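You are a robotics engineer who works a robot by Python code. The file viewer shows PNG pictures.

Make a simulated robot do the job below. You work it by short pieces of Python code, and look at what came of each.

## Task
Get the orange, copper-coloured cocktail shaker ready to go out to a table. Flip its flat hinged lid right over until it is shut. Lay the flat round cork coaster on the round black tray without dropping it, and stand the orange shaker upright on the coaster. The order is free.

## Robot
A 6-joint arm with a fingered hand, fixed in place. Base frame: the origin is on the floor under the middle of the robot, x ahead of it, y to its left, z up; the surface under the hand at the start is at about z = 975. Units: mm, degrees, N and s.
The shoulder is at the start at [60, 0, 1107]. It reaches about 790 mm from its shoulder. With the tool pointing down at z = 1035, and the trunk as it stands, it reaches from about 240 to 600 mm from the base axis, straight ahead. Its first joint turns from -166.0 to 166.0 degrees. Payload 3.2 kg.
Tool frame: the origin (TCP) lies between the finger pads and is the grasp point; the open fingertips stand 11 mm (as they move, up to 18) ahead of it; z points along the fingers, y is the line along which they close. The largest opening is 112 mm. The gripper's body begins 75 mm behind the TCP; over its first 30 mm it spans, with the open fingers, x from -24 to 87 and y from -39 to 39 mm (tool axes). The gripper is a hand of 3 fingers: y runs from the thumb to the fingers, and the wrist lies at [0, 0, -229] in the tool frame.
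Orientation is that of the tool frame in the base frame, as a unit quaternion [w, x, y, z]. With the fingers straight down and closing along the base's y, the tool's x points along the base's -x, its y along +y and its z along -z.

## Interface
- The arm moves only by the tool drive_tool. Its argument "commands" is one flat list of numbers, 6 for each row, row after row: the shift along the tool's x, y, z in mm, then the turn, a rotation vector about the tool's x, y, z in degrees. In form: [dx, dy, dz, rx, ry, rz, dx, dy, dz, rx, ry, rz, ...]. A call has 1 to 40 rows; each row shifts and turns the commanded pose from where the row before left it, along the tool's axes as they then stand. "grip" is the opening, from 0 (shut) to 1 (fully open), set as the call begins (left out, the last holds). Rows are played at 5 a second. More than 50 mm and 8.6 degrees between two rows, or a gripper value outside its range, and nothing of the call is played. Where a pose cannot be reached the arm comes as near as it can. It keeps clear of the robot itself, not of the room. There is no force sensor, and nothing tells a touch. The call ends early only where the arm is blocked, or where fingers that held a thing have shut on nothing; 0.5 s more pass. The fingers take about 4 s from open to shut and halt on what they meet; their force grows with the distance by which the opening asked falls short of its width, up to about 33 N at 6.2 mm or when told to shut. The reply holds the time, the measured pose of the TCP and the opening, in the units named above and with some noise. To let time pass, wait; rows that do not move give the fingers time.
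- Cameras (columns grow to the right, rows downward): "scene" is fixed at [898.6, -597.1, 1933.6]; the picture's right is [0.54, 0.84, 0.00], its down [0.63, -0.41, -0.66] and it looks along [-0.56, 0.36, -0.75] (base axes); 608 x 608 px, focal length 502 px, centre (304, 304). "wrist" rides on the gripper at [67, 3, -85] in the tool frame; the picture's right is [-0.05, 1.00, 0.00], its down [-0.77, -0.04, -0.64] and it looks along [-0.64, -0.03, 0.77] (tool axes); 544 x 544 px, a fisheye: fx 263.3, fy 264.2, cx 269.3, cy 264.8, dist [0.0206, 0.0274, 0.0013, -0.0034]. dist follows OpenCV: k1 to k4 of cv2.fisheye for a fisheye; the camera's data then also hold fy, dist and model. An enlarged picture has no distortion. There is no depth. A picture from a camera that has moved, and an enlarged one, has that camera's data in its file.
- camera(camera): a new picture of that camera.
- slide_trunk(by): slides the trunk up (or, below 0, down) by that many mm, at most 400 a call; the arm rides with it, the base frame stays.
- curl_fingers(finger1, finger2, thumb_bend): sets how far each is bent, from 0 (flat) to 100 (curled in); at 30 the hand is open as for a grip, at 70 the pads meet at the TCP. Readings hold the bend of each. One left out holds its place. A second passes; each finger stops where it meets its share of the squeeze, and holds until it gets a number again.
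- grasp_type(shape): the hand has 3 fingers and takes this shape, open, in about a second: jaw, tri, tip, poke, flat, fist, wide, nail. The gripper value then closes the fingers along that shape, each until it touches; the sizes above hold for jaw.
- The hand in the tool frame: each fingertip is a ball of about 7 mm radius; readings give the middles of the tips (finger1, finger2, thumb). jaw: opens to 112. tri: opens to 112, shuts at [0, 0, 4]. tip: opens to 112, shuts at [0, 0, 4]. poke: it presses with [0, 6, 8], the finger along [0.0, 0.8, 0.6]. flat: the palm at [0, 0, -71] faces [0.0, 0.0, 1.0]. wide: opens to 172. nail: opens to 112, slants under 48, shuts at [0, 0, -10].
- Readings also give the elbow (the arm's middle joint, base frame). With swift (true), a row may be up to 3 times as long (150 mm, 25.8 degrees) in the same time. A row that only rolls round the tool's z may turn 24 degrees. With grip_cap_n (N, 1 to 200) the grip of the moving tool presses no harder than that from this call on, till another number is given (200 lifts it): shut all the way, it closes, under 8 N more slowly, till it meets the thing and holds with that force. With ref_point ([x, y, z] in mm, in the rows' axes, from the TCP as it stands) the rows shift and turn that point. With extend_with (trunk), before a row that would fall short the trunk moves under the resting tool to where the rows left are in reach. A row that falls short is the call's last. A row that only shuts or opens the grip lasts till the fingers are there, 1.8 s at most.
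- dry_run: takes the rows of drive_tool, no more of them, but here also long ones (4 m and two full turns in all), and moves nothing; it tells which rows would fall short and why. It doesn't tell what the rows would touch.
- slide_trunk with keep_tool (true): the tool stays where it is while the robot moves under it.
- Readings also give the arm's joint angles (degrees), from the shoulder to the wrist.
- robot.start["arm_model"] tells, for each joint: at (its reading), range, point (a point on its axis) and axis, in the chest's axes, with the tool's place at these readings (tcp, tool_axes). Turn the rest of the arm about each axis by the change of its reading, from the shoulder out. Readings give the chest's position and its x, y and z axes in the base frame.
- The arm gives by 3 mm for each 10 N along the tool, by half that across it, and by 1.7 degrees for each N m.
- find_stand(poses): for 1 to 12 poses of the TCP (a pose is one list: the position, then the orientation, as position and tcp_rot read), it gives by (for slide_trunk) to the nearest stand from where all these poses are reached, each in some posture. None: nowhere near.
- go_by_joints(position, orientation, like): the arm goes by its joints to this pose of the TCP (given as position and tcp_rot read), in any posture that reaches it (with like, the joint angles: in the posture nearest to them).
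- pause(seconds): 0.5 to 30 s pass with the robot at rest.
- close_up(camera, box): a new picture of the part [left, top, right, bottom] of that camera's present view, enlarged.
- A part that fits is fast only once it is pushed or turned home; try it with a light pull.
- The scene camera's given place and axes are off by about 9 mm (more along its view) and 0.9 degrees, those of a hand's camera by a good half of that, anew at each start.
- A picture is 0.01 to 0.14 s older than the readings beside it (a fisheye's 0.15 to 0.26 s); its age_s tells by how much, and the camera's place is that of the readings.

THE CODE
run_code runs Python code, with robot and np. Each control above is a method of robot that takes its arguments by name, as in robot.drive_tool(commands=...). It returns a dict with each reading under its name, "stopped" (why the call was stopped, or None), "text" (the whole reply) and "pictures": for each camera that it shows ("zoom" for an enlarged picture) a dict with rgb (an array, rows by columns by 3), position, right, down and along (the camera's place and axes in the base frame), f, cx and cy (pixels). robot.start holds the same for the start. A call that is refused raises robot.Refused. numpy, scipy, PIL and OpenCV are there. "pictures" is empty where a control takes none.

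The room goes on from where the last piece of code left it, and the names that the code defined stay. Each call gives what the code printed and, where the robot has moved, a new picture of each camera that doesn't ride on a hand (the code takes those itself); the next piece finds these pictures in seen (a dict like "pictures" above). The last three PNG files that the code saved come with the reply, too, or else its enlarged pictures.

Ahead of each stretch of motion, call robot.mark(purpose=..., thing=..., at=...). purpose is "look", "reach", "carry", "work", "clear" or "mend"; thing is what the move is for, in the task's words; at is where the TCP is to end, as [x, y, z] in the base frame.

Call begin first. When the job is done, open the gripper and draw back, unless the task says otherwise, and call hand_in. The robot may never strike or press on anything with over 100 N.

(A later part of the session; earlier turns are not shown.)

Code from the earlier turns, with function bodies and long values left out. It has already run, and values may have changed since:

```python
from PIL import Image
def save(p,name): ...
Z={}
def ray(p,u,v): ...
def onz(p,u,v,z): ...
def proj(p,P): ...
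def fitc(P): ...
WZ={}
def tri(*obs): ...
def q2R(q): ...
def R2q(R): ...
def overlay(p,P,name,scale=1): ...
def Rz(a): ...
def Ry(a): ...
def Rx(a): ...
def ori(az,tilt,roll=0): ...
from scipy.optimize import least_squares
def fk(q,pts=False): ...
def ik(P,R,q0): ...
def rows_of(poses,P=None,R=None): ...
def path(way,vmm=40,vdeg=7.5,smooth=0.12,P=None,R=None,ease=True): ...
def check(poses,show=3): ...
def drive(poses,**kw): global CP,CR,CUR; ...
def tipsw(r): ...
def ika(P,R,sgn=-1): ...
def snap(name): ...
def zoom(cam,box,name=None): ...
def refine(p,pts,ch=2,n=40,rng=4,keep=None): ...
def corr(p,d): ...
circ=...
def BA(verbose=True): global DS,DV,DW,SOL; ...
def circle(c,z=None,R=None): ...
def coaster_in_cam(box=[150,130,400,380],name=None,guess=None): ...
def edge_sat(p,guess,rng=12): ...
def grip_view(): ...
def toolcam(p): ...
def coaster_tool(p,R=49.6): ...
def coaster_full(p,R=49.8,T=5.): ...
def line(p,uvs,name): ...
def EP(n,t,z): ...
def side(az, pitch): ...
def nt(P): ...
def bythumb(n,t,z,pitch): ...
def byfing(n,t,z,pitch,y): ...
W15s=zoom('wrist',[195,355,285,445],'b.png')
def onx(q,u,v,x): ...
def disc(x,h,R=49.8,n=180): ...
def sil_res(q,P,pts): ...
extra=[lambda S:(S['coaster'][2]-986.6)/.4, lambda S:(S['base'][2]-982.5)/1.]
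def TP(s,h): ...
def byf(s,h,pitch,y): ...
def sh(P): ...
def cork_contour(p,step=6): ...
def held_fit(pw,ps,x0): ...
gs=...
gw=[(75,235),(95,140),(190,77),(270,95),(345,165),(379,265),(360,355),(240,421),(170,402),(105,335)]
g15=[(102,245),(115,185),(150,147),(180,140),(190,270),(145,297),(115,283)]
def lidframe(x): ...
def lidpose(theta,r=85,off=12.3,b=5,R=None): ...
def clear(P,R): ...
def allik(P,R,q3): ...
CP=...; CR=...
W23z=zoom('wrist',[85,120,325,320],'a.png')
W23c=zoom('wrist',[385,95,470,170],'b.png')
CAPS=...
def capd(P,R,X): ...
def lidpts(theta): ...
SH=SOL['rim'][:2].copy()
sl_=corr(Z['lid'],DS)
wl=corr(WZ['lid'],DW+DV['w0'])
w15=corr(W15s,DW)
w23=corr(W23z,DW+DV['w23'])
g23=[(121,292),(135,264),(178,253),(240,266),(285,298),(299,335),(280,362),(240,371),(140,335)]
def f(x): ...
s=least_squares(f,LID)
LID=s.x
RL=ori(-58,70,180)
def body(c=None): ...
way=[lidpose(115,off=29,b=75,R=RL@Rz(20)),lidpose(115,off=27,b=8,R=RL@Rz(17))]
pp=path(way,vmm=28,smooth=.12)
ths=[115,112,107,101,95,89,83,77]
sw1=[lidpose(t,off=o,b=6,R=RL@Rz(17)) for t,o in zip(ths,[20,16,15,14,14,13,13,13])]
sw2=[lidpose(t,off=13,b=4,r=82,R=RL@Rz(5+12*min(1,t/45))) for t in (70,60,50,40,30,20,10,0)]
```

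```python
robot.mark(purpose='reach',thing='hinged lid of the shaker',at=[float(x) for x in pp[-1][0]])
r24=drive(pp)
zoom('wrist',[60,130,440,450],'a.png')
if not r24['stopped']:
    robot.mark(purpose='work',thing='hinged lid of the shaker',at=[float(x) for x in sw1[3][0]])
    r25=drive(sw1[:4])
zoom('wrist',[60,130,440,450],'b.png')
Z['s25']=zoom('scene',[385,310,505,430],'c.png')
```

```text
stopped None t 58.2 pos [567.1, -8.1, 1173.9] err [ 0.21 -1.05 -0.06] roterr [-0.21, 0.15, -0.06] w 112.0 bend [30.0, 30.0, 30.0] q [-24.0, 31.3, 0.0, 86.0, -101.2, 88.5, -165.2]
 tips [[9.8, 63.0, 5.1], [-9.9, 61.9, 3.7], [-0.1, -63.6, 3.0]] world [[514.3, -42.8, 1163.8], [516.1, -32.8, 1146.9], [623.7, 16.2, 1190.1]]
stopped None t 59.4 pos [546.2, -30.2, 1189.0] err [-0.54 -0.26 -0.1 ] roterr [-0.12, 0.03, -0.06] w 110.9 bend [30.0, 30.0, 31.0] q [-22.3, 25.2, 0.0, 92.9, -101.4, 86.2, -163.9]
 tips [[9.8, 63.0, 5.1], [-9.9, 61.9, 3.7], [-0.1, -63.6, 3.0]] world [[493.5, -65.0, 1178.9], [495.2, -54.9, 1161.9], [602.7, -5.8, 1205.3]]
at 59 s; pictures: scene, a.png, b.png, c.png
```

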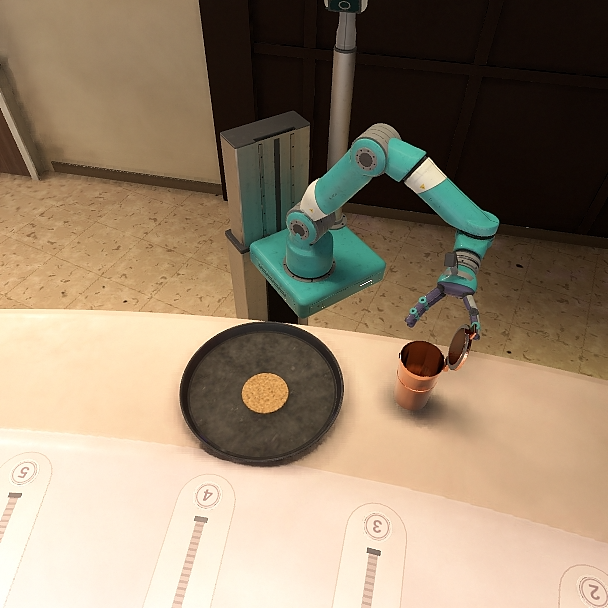

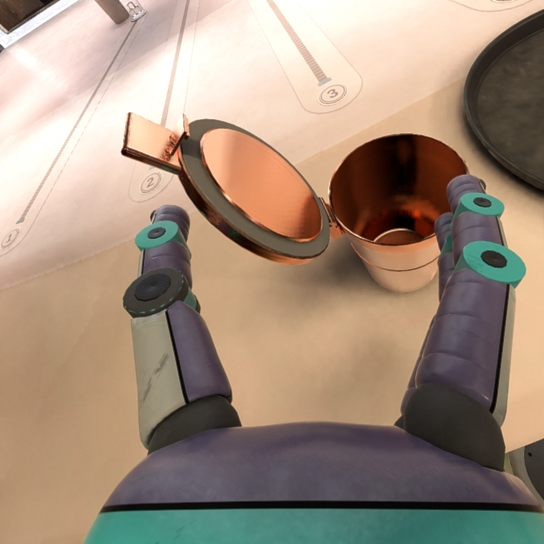

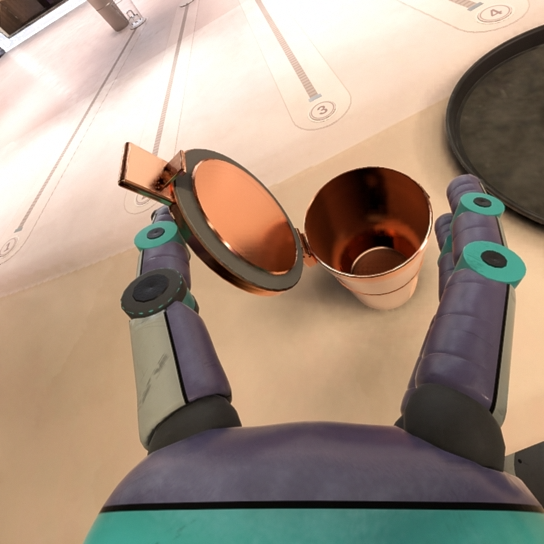

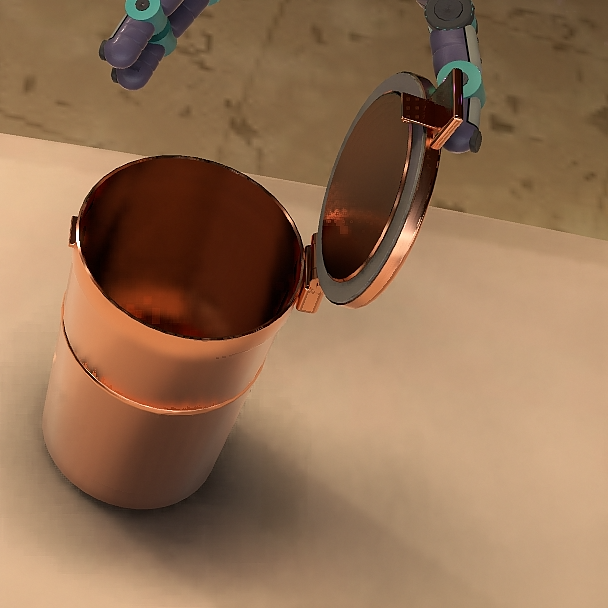

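```python
sw=sw1[4:]+sw2[:6]+[lidpose(t,off=13,b=3,r=80,R=RL@Rz(5+12*t/45)) for t in (13,9)]
robot.mark(purpose='work',thing='hinged lid of the shaker',at=[float(x) for x in sw[-1][0]])
r26=drive(sw)
W26=zoom('wrist',[20,170,260,410],'b.png')
Z['s26']=zoom('scene',[370,315,470,415],'c.png')
```

```text
stopped None t 62.0 pos [474.2, -111.3, 1142.2] err [ 1.14  0.42 -1.22] roterr [0.17, 0.17, -0.06] w 111.8 bend [30.0, 30.0, 30.0] q [-13.2, 13.7, 0.0, 122.6, -109.9, 74.1, -150.5]
 tips [[9.8, 63.0, 5.1], [-9.9, 61.9, 3.7], [-0.1, -63.6, 3.0]] world [[423.1, -149.7, 1142.0], [422.0, -141.1, 1124.2], [530.6, -82.4, 1148.8]]
at 62 s; pictures: scene, b.png, c.png
```

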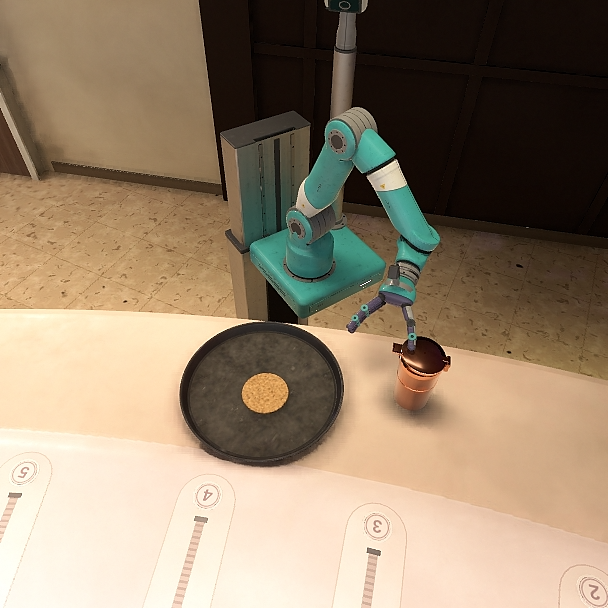

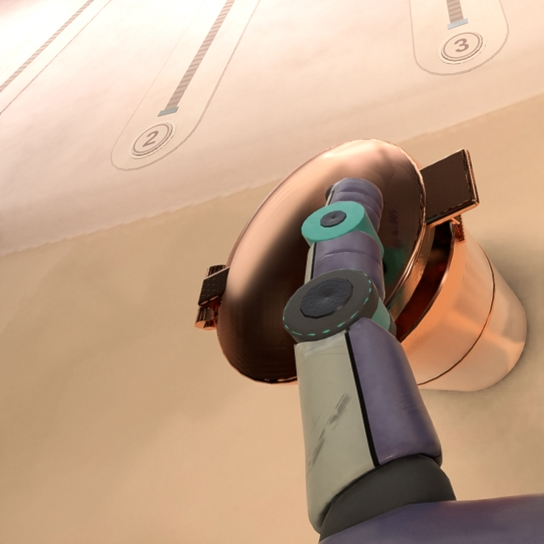

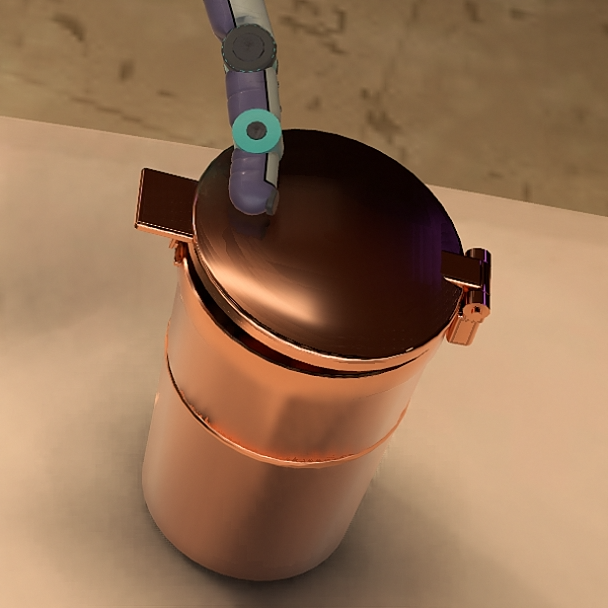

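```python
e_=Rz(LID[0])@np.array([1.,0,0])
pp=[(CP+e_*min(2,d*.3)-[0,0,d],CR) for d in (3,7,11,14,15.5,15.5)]
robot.mark(purpose='work',thing='hinged lid of the shaker',at=[float(x) for x in pp[-1][0]])
r27=drive(pp)
W27=zoom('wrist',[20,170,260,410],'b.png')
Z['s27']=zoom('scene',[370,315,470,415],'c.png')
```

```text
stopped None t 63.5 pos [473.6, -110.2, 1130.9] err [-0.87  0.11  2.98] roterr [0.54, 0.39, 0.96] w 111.9 bend [30.0, 30.0, 30.0] q [-13.4, 15.5, 0.0, 123.8, -111.5, 74.2, -146.2]
 tips [[9.8, 63.0, 5.1], [-9.9, 61.9, 3.7], [0.4, -65.7, 3.5]] world [[422.5, -148.6, 1129.5], [421.7, -139.9, 1111.8], [531.9, -81.0, 1139.3]]
at 64 s; pictures: scene, b.png, c.png
```

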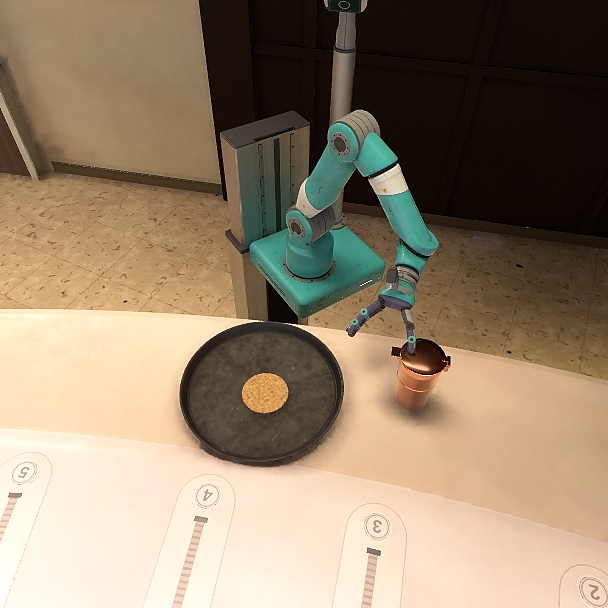

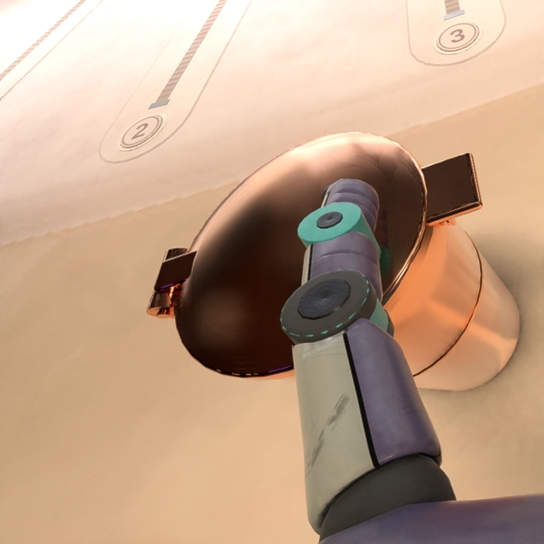

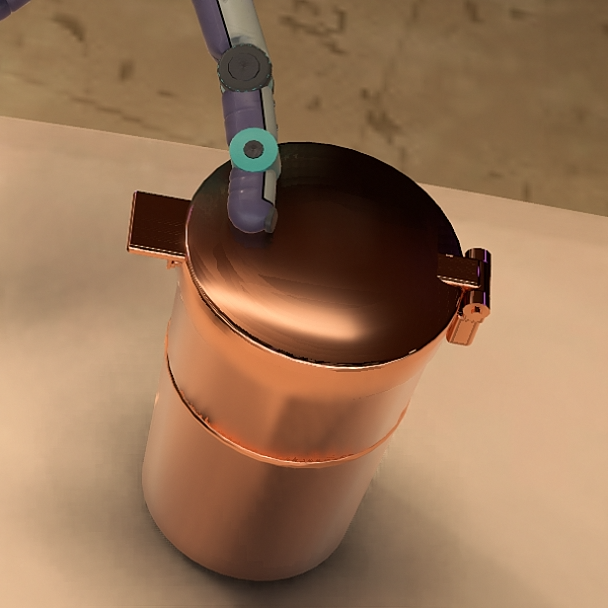

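```python
RG=ori(-56,78,180);ZG=1078.
PG=np.r_[SH,ZG]+RG[:,2]*3
hz=Rz(-56)@np.array([1.,0,0])
preG=PG-hz*55+[0,0,3]
pp=[(CP+[0,0,7],CR),(CP+[0,0,17]-hz*3,CR)]
pp+=path([(CP+[0,0,22]-hz*55+e_*20,ori(-57,73,180)@Rz(4)),(PG-hz*75+[0,0,35],RG),(preG,RG)],P=pp[-1][0],R=CR,vmm=22,smooth=.12,ease=False)
inn=path([(PG,RG)],P=preG,R=RG,vmm=16)
check(pp+inn,3)
ALL=np.r_[body(),lidpts(0)+[0,0,2],[lidframe(LID)[0]+e_*5+[0,0,z] for z in (-16,-8,0,5)]]
print([round(capd(p,r,ALL).min()) for p,r in pp+inn]);print(capd(PG,RG,ALL))
```

```text
0 [ 474.47 -110.31 1134.92] [ -13.37   14.85    0.    122.86 -110.19   74.15 -149.03] 0.0
3 [ 462.39  -65.76 1148.24] [ -22.33   14.03    0.    122.74 -108.81   83.13 -154.79] 0.0
6 [ 491.99  -22.38 1125.82] [ -27.66   25.18    0.    115.13 -112.23   90.21 -156.2 ] 0.0
9 [ 522.2   -23.22 1080.38] [ -25.61   35.89    0.    110.31 -116.69   89.86 -151.18] 0.0
12 [ 537.58  -46.02 1078.88] [ -21.5    36.75    0.    108.96 -118.81   86.88 -150.45] 0.0
15 [ 552.95  -68.82 1077.38] [ -17.51   37.85    0.    107.05 -120.76   83.92 -149.95] 0.0
every row is in reach
fingertips at the last pose, as now bent (base frame): [[505.0, -110.0, 1086.0], [502.0, -106.0, 1067.0], [609.0, -35.0, 1077.0]]
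[2, 12, 13, 13, 13, 14, 23, 33, 34, 28, 25, 20, 15, 10, 6, 4]
[ 9.97  5.66  4.83  9.16  6.66  8.73  6.91  4.39  5.15 20.28 18.16]
at 64 s; pictures: scene
```

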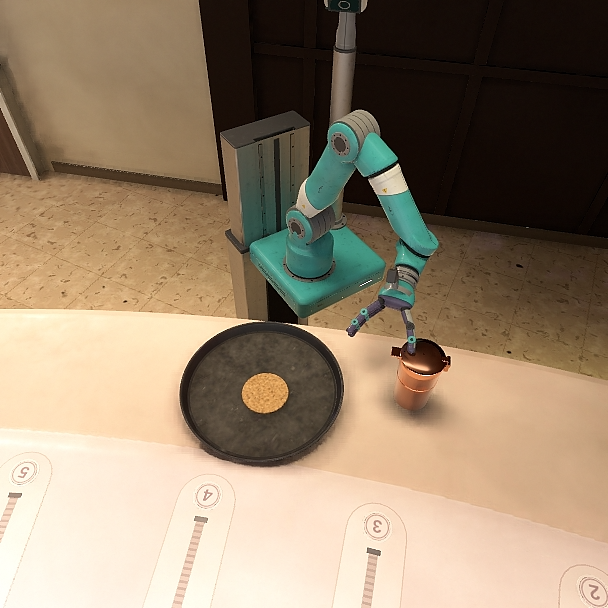

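```python
robot.mark(purpose='reach',thing='orange shaker',at=[float(x) for x in preG])
r28=drive(pp+[(preG,RG)])
W28=zoom('wrist',[150,70,390,330],'a.png')
overlay(corr(W28,DW),np.r_[circle(SOL['rim']),circle(SOL['base'])],'b.png')
Z['s28']=zoom('scene',[370,315,470,415],'c.png')
print(np.abs(Z['s28']['rgb'][190:270,120:190].astype(float)-Z['s27']['rgb'][190:270,120:190]).mean())
```

```text
stopped None t 66.1 pos [521.6, -23.8, 1080.8] err [-0.6  -0.58  0.42] roterr [-0.05, 0.27, -0.07] w 111.8 bend [30.0, 30.0, 25.0] q [-25.7, 36.0, 0.0, 110.5, -116.8, 90.1, -151.0]
 tips [[9.8, 63.0, 5.1], [-9.9, 61.9, 3.7], [0.2, -63.8, 4.1]] world [[473.3, -64.8, 1089.4], [471.1, -59.7, 1070.4], [576.8, 8.5, 1080.1]]
14.21029761904762
at 66 s; pictures: scene, a.png, b.png, c.png
```

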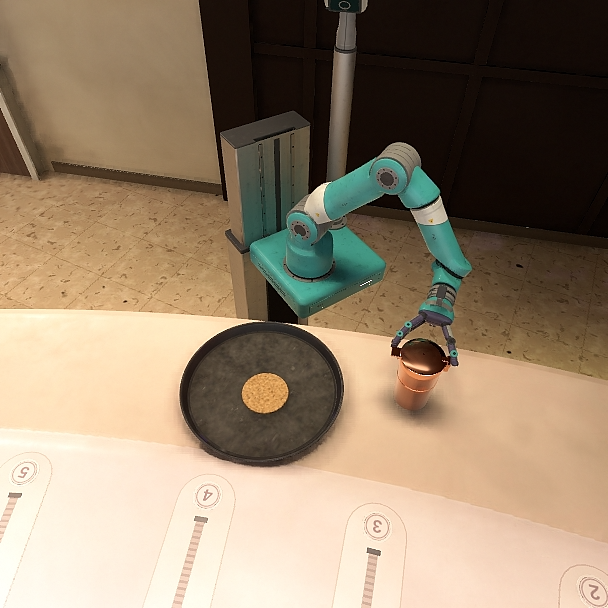

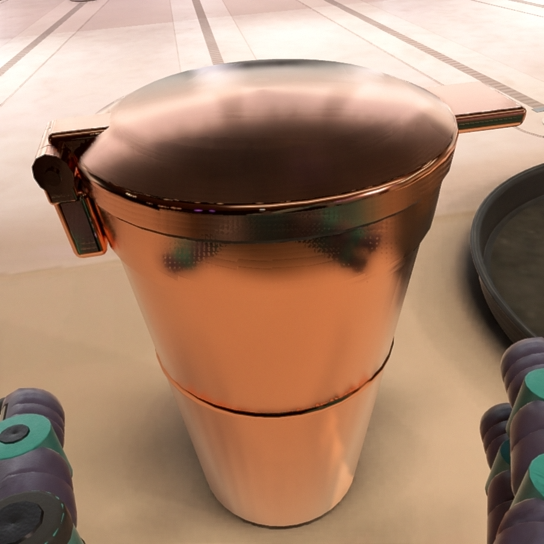

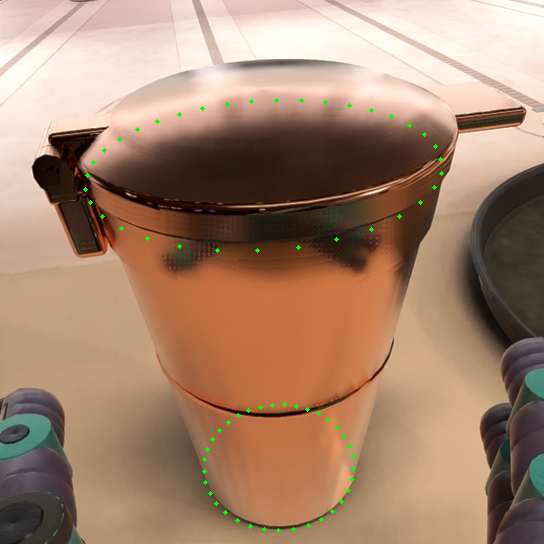

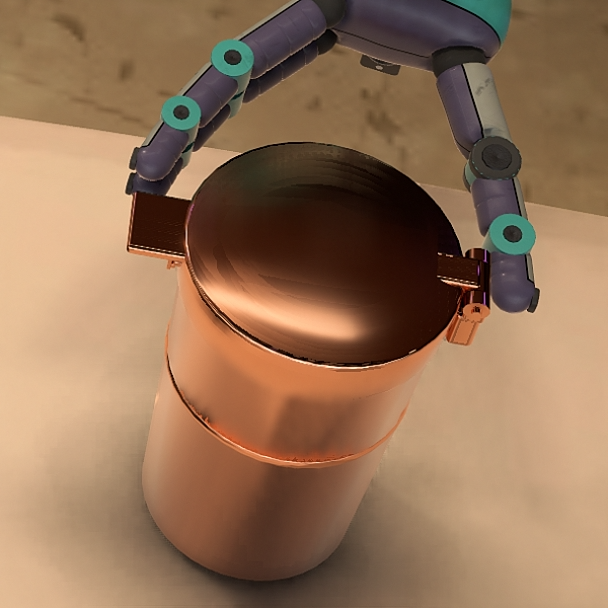

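```python
PG=np.r_[SH,ZG]-RG[:,2]*0.5+np.array([.4,.4,0])
inn=path([(PG,RG)],vmm=16)
robot.mark(purpose='reach',thing='orange shaker',at=[float(x) for x in PG])
r29=drive(inn,grip=0.95)
r30=drive([(PG,RG)]*2,grip=0.0,grip_cap_n=25)
W30=snap('w30');Image.fromarray(W30['rgb']).resize((1088,1088),Image.BICUBIC).save('a.png')
Z['s30']=zoom('scene',[370,315,470,415],'c.png')
```

```text
stopped None t 67.7 pos [551.5, -65.4, 1078.1] err [ 0.06  0.18 -0.  ] roterr [0.02, 0.09, -0.08] w 106.7 bend [32.0, 32.0, 32.0] q [-18.2, 37.7, 0.0, 107.3, -120.5, 84.5, -150.3]
 tips [[10.1, 60.0, 4.4], [-10.5, 60.6, 4.6], [-0.1, -60.8, 3.7]] world [[505.4, -104.3, 1087.2], [502.6, -101.3, 1067.0], [603.9, -34.4, 1077.2]]
stopped None t 70.0 pos [551.8, -65.6, 1077.8] err [ 0.36 -0.02 -0.3 ] roterr [0.02, 0.09, -0.08] w 74.4 bend [43.0, 43.0, 44.0] q [-18.2, 37.7, 0.0, 107.3, -120.5, 84.5, -150.2]
 tips [[9.5, 45.2, 5.2], [-9.8, 44.7, 5.0], [0.2, -45.8, 4.4]] world [[518.3, -96.7, 1086.1], [516.4, -93.0, 1067.2], [592.2, -43.6, 1077.0]]
at 70 s; pictures: scene, a.png, c.png
```

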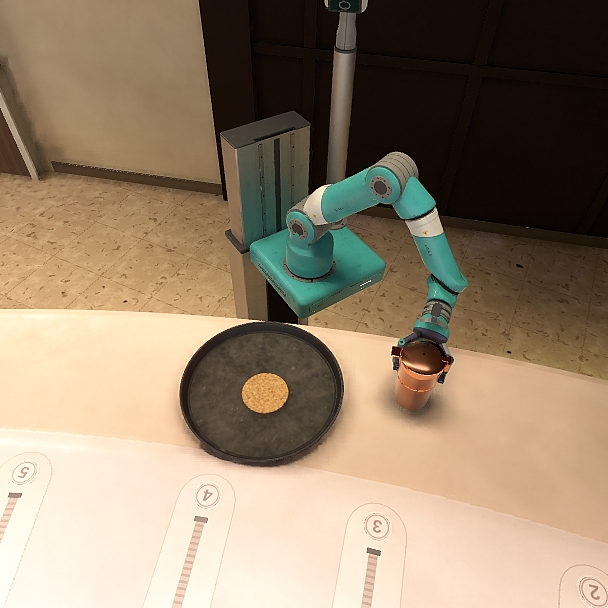

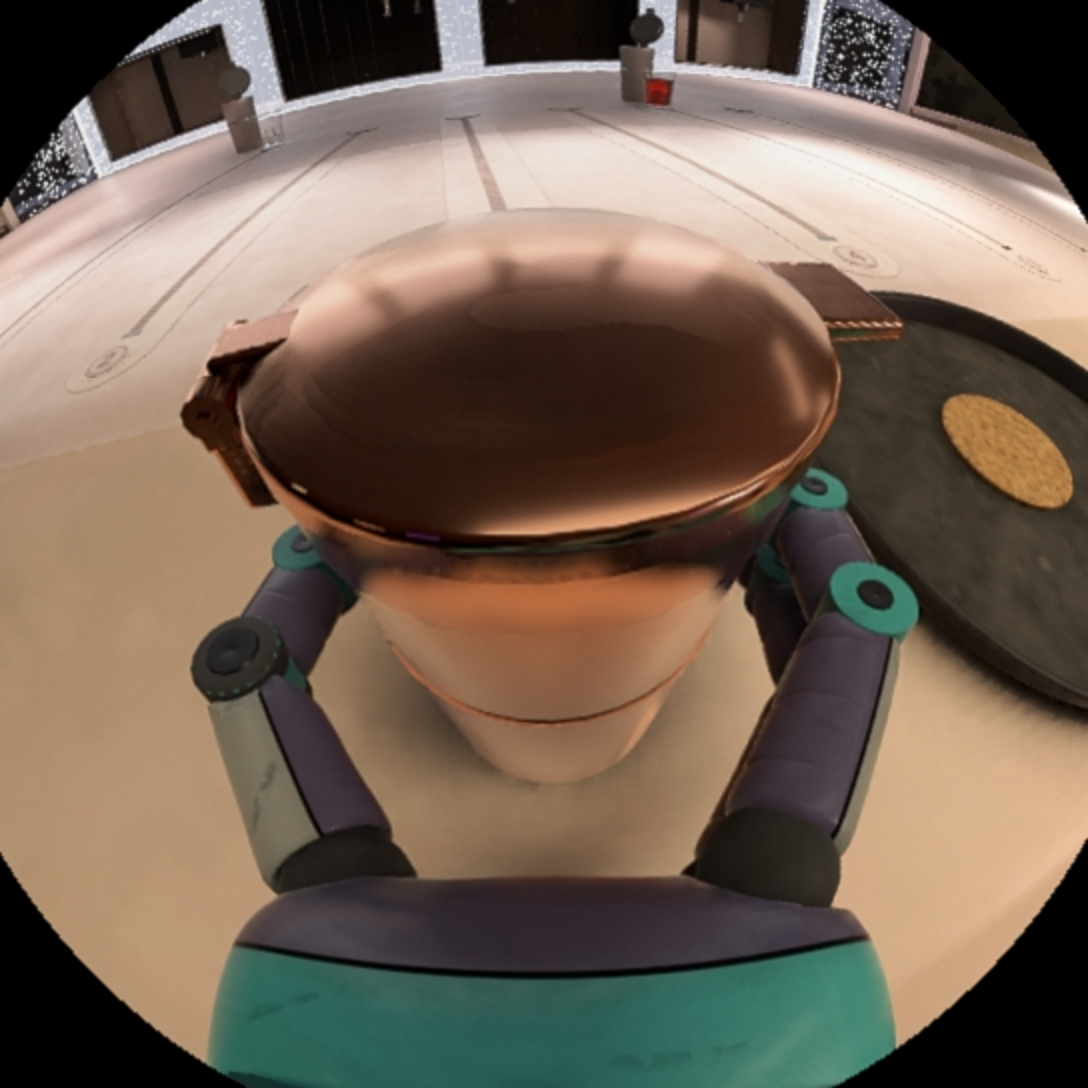

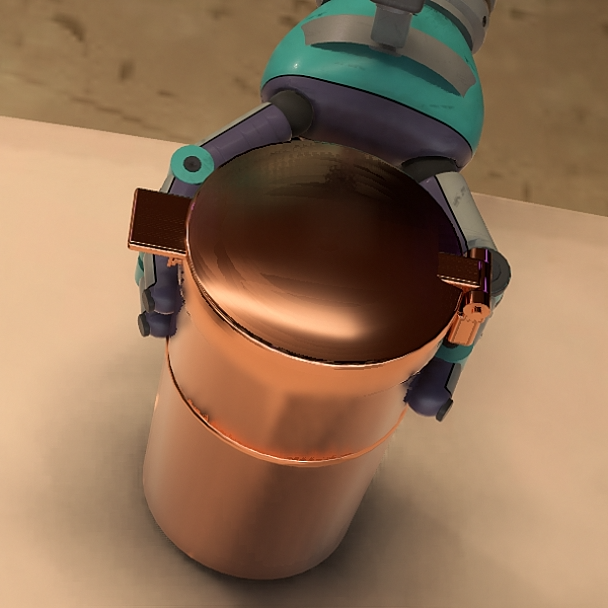

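```python
CO=np.array([379,-328.3]);RP=ori(-86,78,180)
off=RG.T@(np.r_[SH+[-.6,.8],ZG]-PG)
PP=np.r_[CO,ZG+9]-RP@off
pp=[(PG+[0,0,z],RG) for z in (4,12,25,40)]
pp+=path([(PG+[-12,-18,62],ori(-58,78,180)),(PP+[8,14,52],ori(-85,78,180)),(PP+[0,0,22],RP)],P=pp[-1][0],R=RG,vmm=28,smooth=.09,ease=False)+[(PP+[0,0,z],RP) for z in (14,11,11)]
check(pp,3)
robot.mark(purpose='carry',thing='orange shaker',at=[float(x) for x in PP])
r31=drive(pp)
W31=snap('w31');Image.fromarray(W31['rgb']).resize((1088,1088),Image.BICUBIC).save('a.png')
W31z=zoom('wrist',[195,290,355,430],'b.png')
Z['s31']=zoom('scene',[200,305,320,425],'c.png')
```

```text
0 [ 551.44  -65.58 1082.1 ] [ -18.15   37.33    0.    107.14 -120.23   84.32 -150.6 ] 0.0
3 [ 551.44  -65.58 1118.1 ] [ -18.15   32.49    0.    106.1  -117.95   83.69 -156.56] 0.0
6 [ 513.12 -123.64 1139.93] [ -12.14   25.77    0.    112.39 -117.5    84.22 -157.24] 0.0
9 [ 469.87 -189.49 1139.65] [  -3.67   22.45    0.    118.37 -118.86   83.82 -154.24] 0.0
12 [ 426.61 -255.33 1139.36] [   6.44   20.62    0.    121.65 -120.7    82.11 -151.91] 0.0
15 [ 387.05 -316.18 1128.76] [  16.84   22.      0.    122.55 -123.75   79.97 -148.35] 0.0
18 [ 379.63 -328.66 1098.1 ] [  19.08   26.87    0.    123.67 -127.51   80.83 -142.21] 0.0
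19 [ 379.63 -328.66 1098.1 ] [  19.08   26.87    0.    123.67 -127.51   80.83 -142.21] 0.0
every row is in reach
fingertips at the last pose, as now bent (base frame): [[335.0, -339.0, 1107.0], [335.0, -335.0, 1087.0], [426.0, -329.0, 1097.0]]
stopped None t 74.2 pos [380.1, -328.8, 1098.3] err [ 0.47 -0.14  0.2 ] roterr [0.11, -0.0, 0.12] w 74.1 bend [43.0, 43.0, 44.0] q [19.2, 26.8, 0.0, 123.8, -127.8, 80.8, -142.0]
 tips [[9.3, 44.0, 3.6], [-9.8, 44.7, 5.0], [0.2, -45.8, 4.4]] world [[336.6, -337.4, 1106.5], [335.7, -334.8, 1087.6], [426.1, -329.9, 1097.7]]
at 74 s; pictures: scene, a.png, b.png, c.png
```

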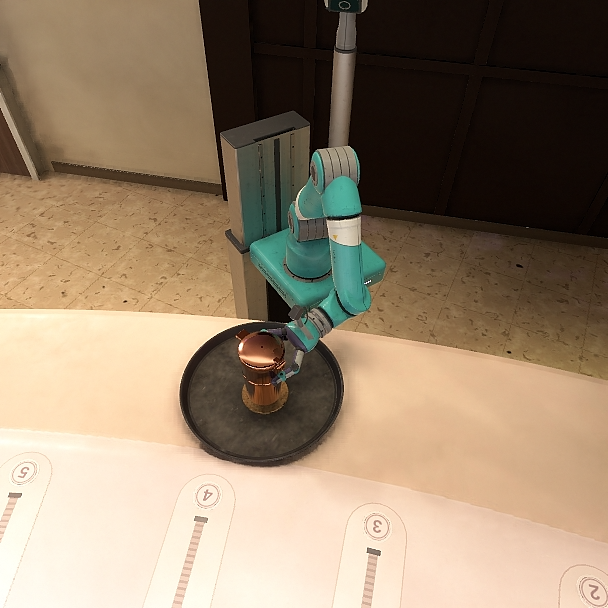

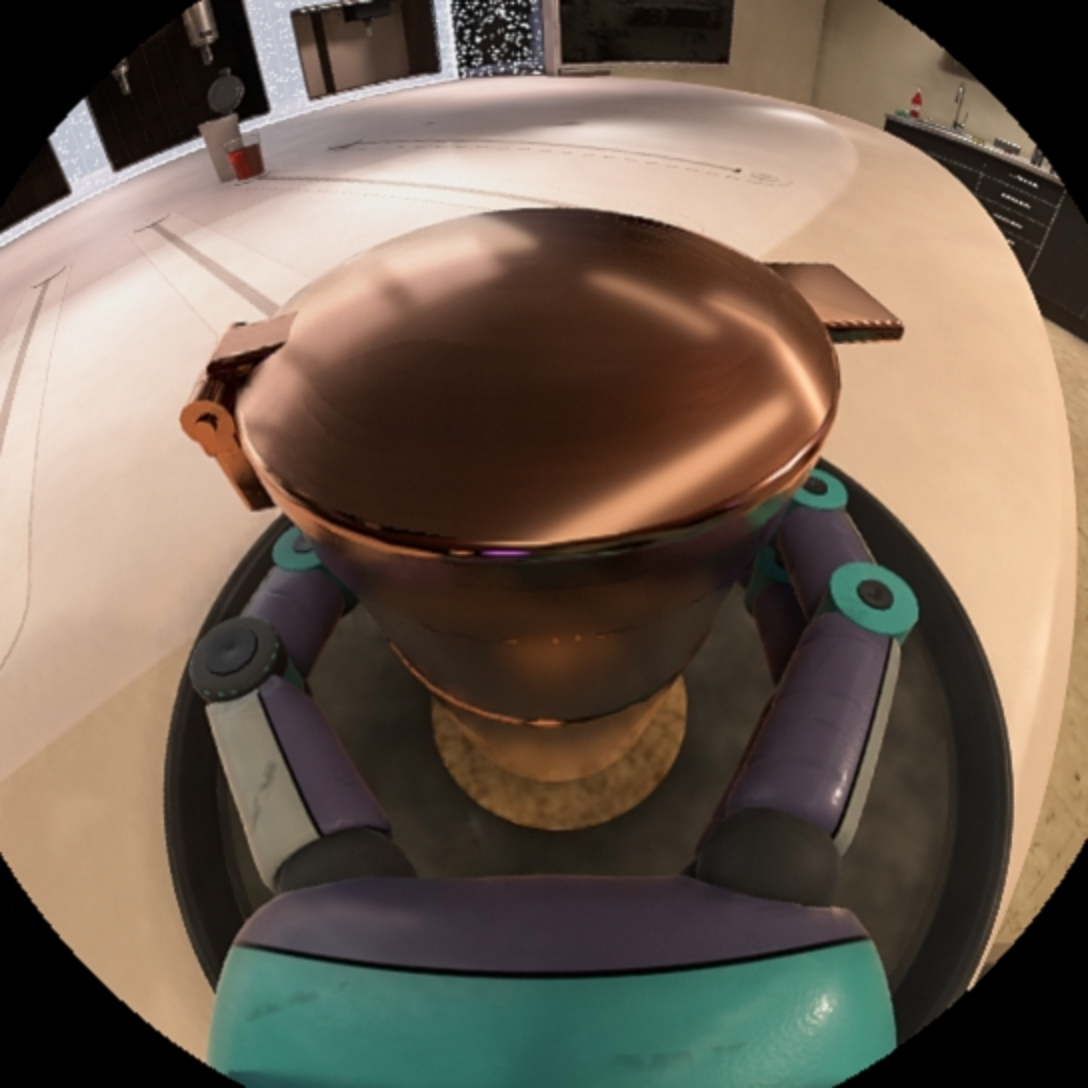

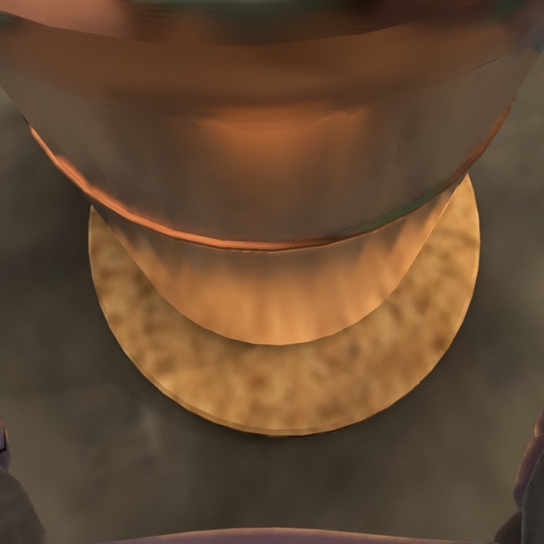

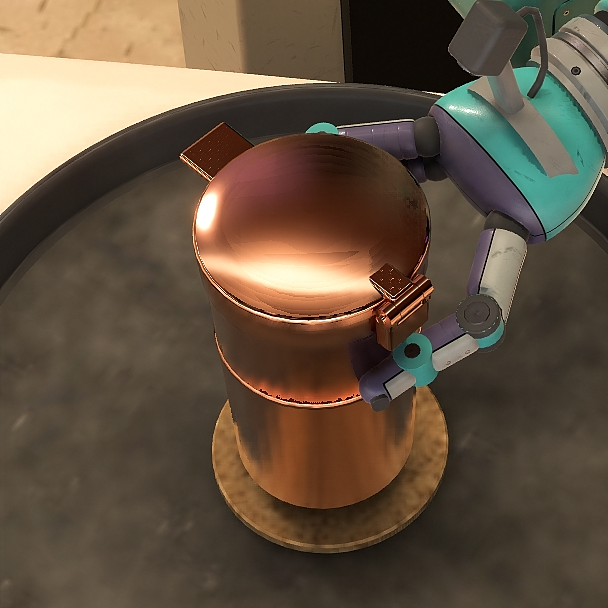

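```python
q=corr(W31z,DW);qs=corr(Z['s31'],DS)
def fitR(P,R):
    P=np.array(P)[:,:2];return least_squares(lambda c:np.linalg.norm(P-c,axis=1)-R,CO).x
cw=fitR([onz(q,u,v,990.5) for u,v in [(89,240),(105,320),(160,391),(220,424),(285,434),(360,420),(430,373),(468,310),(480,240)]],49.8)
bw=fitR([onz(q,u,v,1002.3) for u,v in [(160,295),(200,327),(240,341),(280,345),(330,335),(375,310),(400,283)]],36.9)
cs=fitR([onz(qs,u,v,990.5) for u,v in [(212,452),(230,503),(275,537),(330,546),(390,530),(432,490),(448,435),(432,392)]],49.8)
bs=fitR([onz(qs,u,v,1002.3) for u,v in [(240,458),(260,486),(290,503),(325,509),(365,500),(395,478),(411,448)]],36.9)
print(cw,bw,cs,bs);d=((cw-bw)+(cs-bs))/2;print(d)
if np.linalg.norm(d)<6:
    PP2=PP+np.r_[d,-1.2]
    robot.mark(purpose='carry',thing='orange shaker',at=[float(x) for x in PP2])
    r32=drive([(PP2+[0,0,z],RP) for z in (9,5,2,.7,0,0)])
    Z['s32']=zoom('scene',[200,305,320,425],'c.png');zoom('wrist',[195,290,355,430],'b.png')
```

```text
[ 378.3  -331.13] [ 380.05 -333.15] [ 378.07 -328.97] [ 379.38 -331.25]
[-1.53  2.16]
stopped None t 75.5 pos [377.3, -326.4, 1088.6] err [-0.8  0.1  2.7] roterr [-0.01, 0.11, 0.13] w 73.9 bend [43.0, 43.0, 44.0] q [18.9, 28.4, 0.0, 124.3, -128.7, 81.9, -140.1]
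 tips [[9.3, 44.0, 3.6], [-9.9, 44.2, 5.0], [0.2, -45.8, 4.4]] world [[333.8, -334.9, 1096.9], [333.4, -332.3, 1077.8], [423.3, -327.6, 1088.0]]
at 75 s; pictures: scene, c.png, b.png
```

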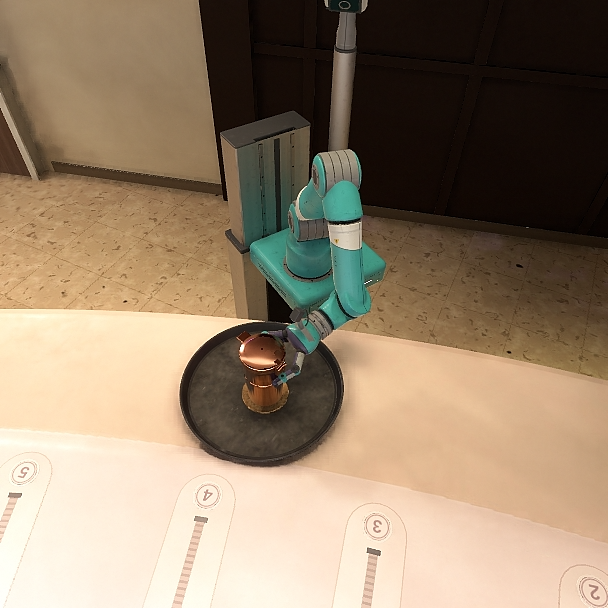

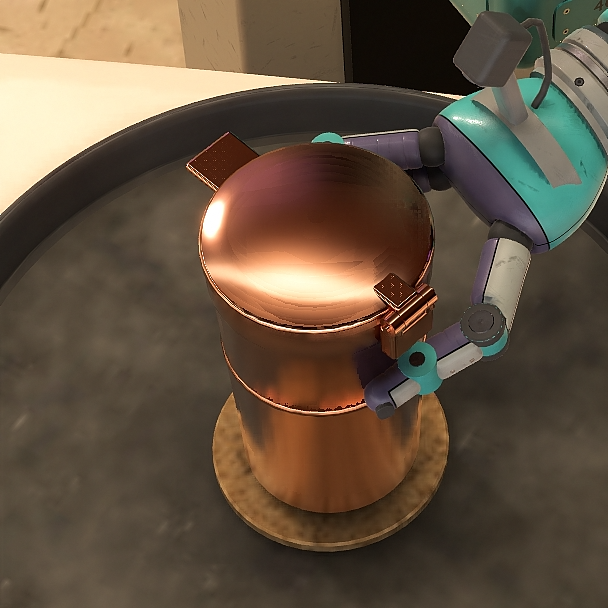

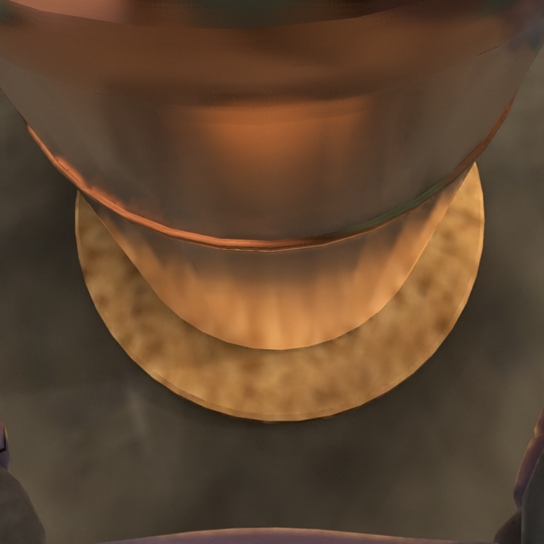

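```python
hz=Rz(-86)@np.array([1.,0,0]);B0=CP+[0,0,1.5]
op=[(B0,RP)]*6
back=path([(B0-hz*65+[0,0,2],RP),(B0-hz*125+[0,0,70],RP)],P=B0,R=RP,vmm=24,smooth=.1)
print(robot.dry_run(commands=rows_of(op+back))['text'])
robot.mark(purpose='clear',thing='orange shaker',at=[float(x) for x in back[-1][0]])
r33=drive(op,grip=1.0)
if r33['width']>100: r34=drive(back)
zoom('wrist',[170,120,380,400],'a.png')
Z['end']=zoom('scene',[200,305,320,425],'b.png')
Z['tray_end']=zoom('scene',[165,300,360,495],'c.png')
```

```text
every row is in reach
fingertips at the last pose, as now bent (base frame): [[325.0, -211.0, 1166.0], [326.0, -208.0, 1146.0], [415.0, -203.0, 1156.0]]
stopped None t 76.7 pos [378.8, -326.8, 1086.5] err [ 0.7 -0.3 -0.9] roterr [0.17, 0.06, 0.17] w 111.4 bend [30.0, 30.0, 31.0] q [18.8, 28.4, 0.0, 124.5, -128.6, 81.7, -139.9]
 tips [[9.8, 62.9, 5.5], [-10.0, 62.1, 5.0], [0.0, -63.9, 2.9]] world [[316.6, -338.7, 1094.7], [317.1, -334.1, 1075.5], [442.7, -325.0, 1086.1]]
stopped None t 79.0 pos [368.8, -200.8, 1157.4] err [-0.58  1.01 -0.  ] roterr [0.11, -0.0, 0.12] w 111.5 bend [30.0, 30.0, 30.0] q [-4.2, 13.5, 0.0, 127.1, -111.7, 96.9, -159.3]
 tips [[9.8, 62.9, 5.5], [-10.0, 62.1, 5.0], [0.0, -63.9, 2.9]] world [[306.6, -212.7, 1165.7], [307.1, -208.0, 1146.4], [432.7, -199.1, 1157.0]]
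at 79 s; pictures: scene, a.png, b.png, c.png
```

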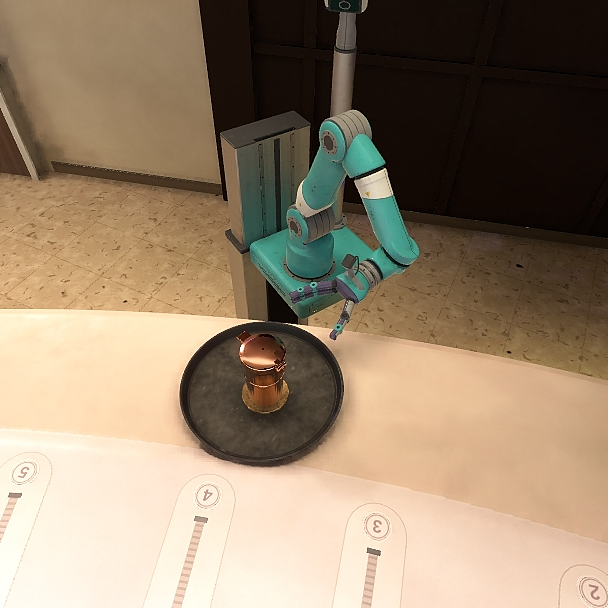

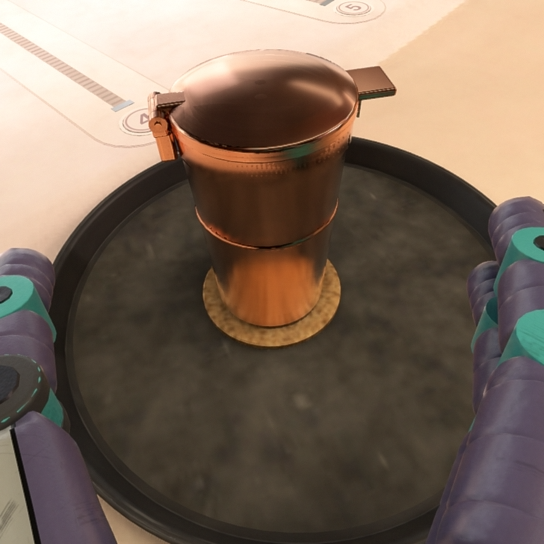

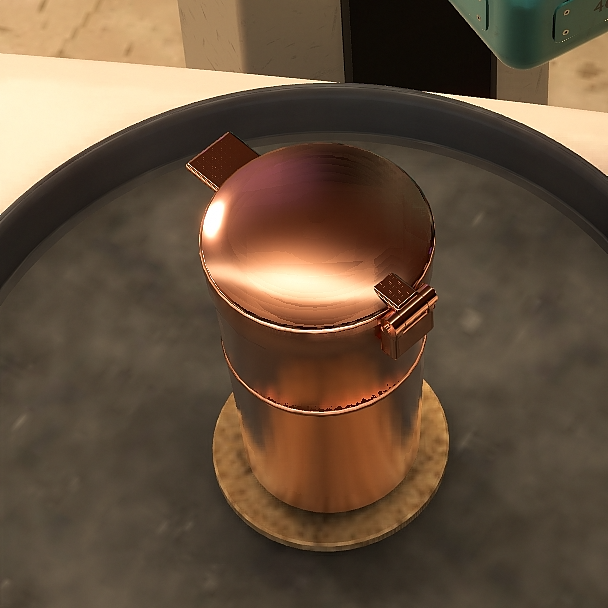

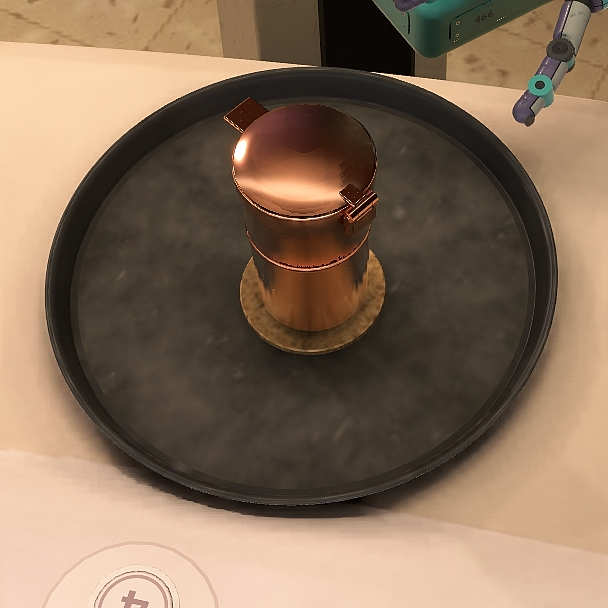

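Request:
hand_in()

```text
Handed in.
```

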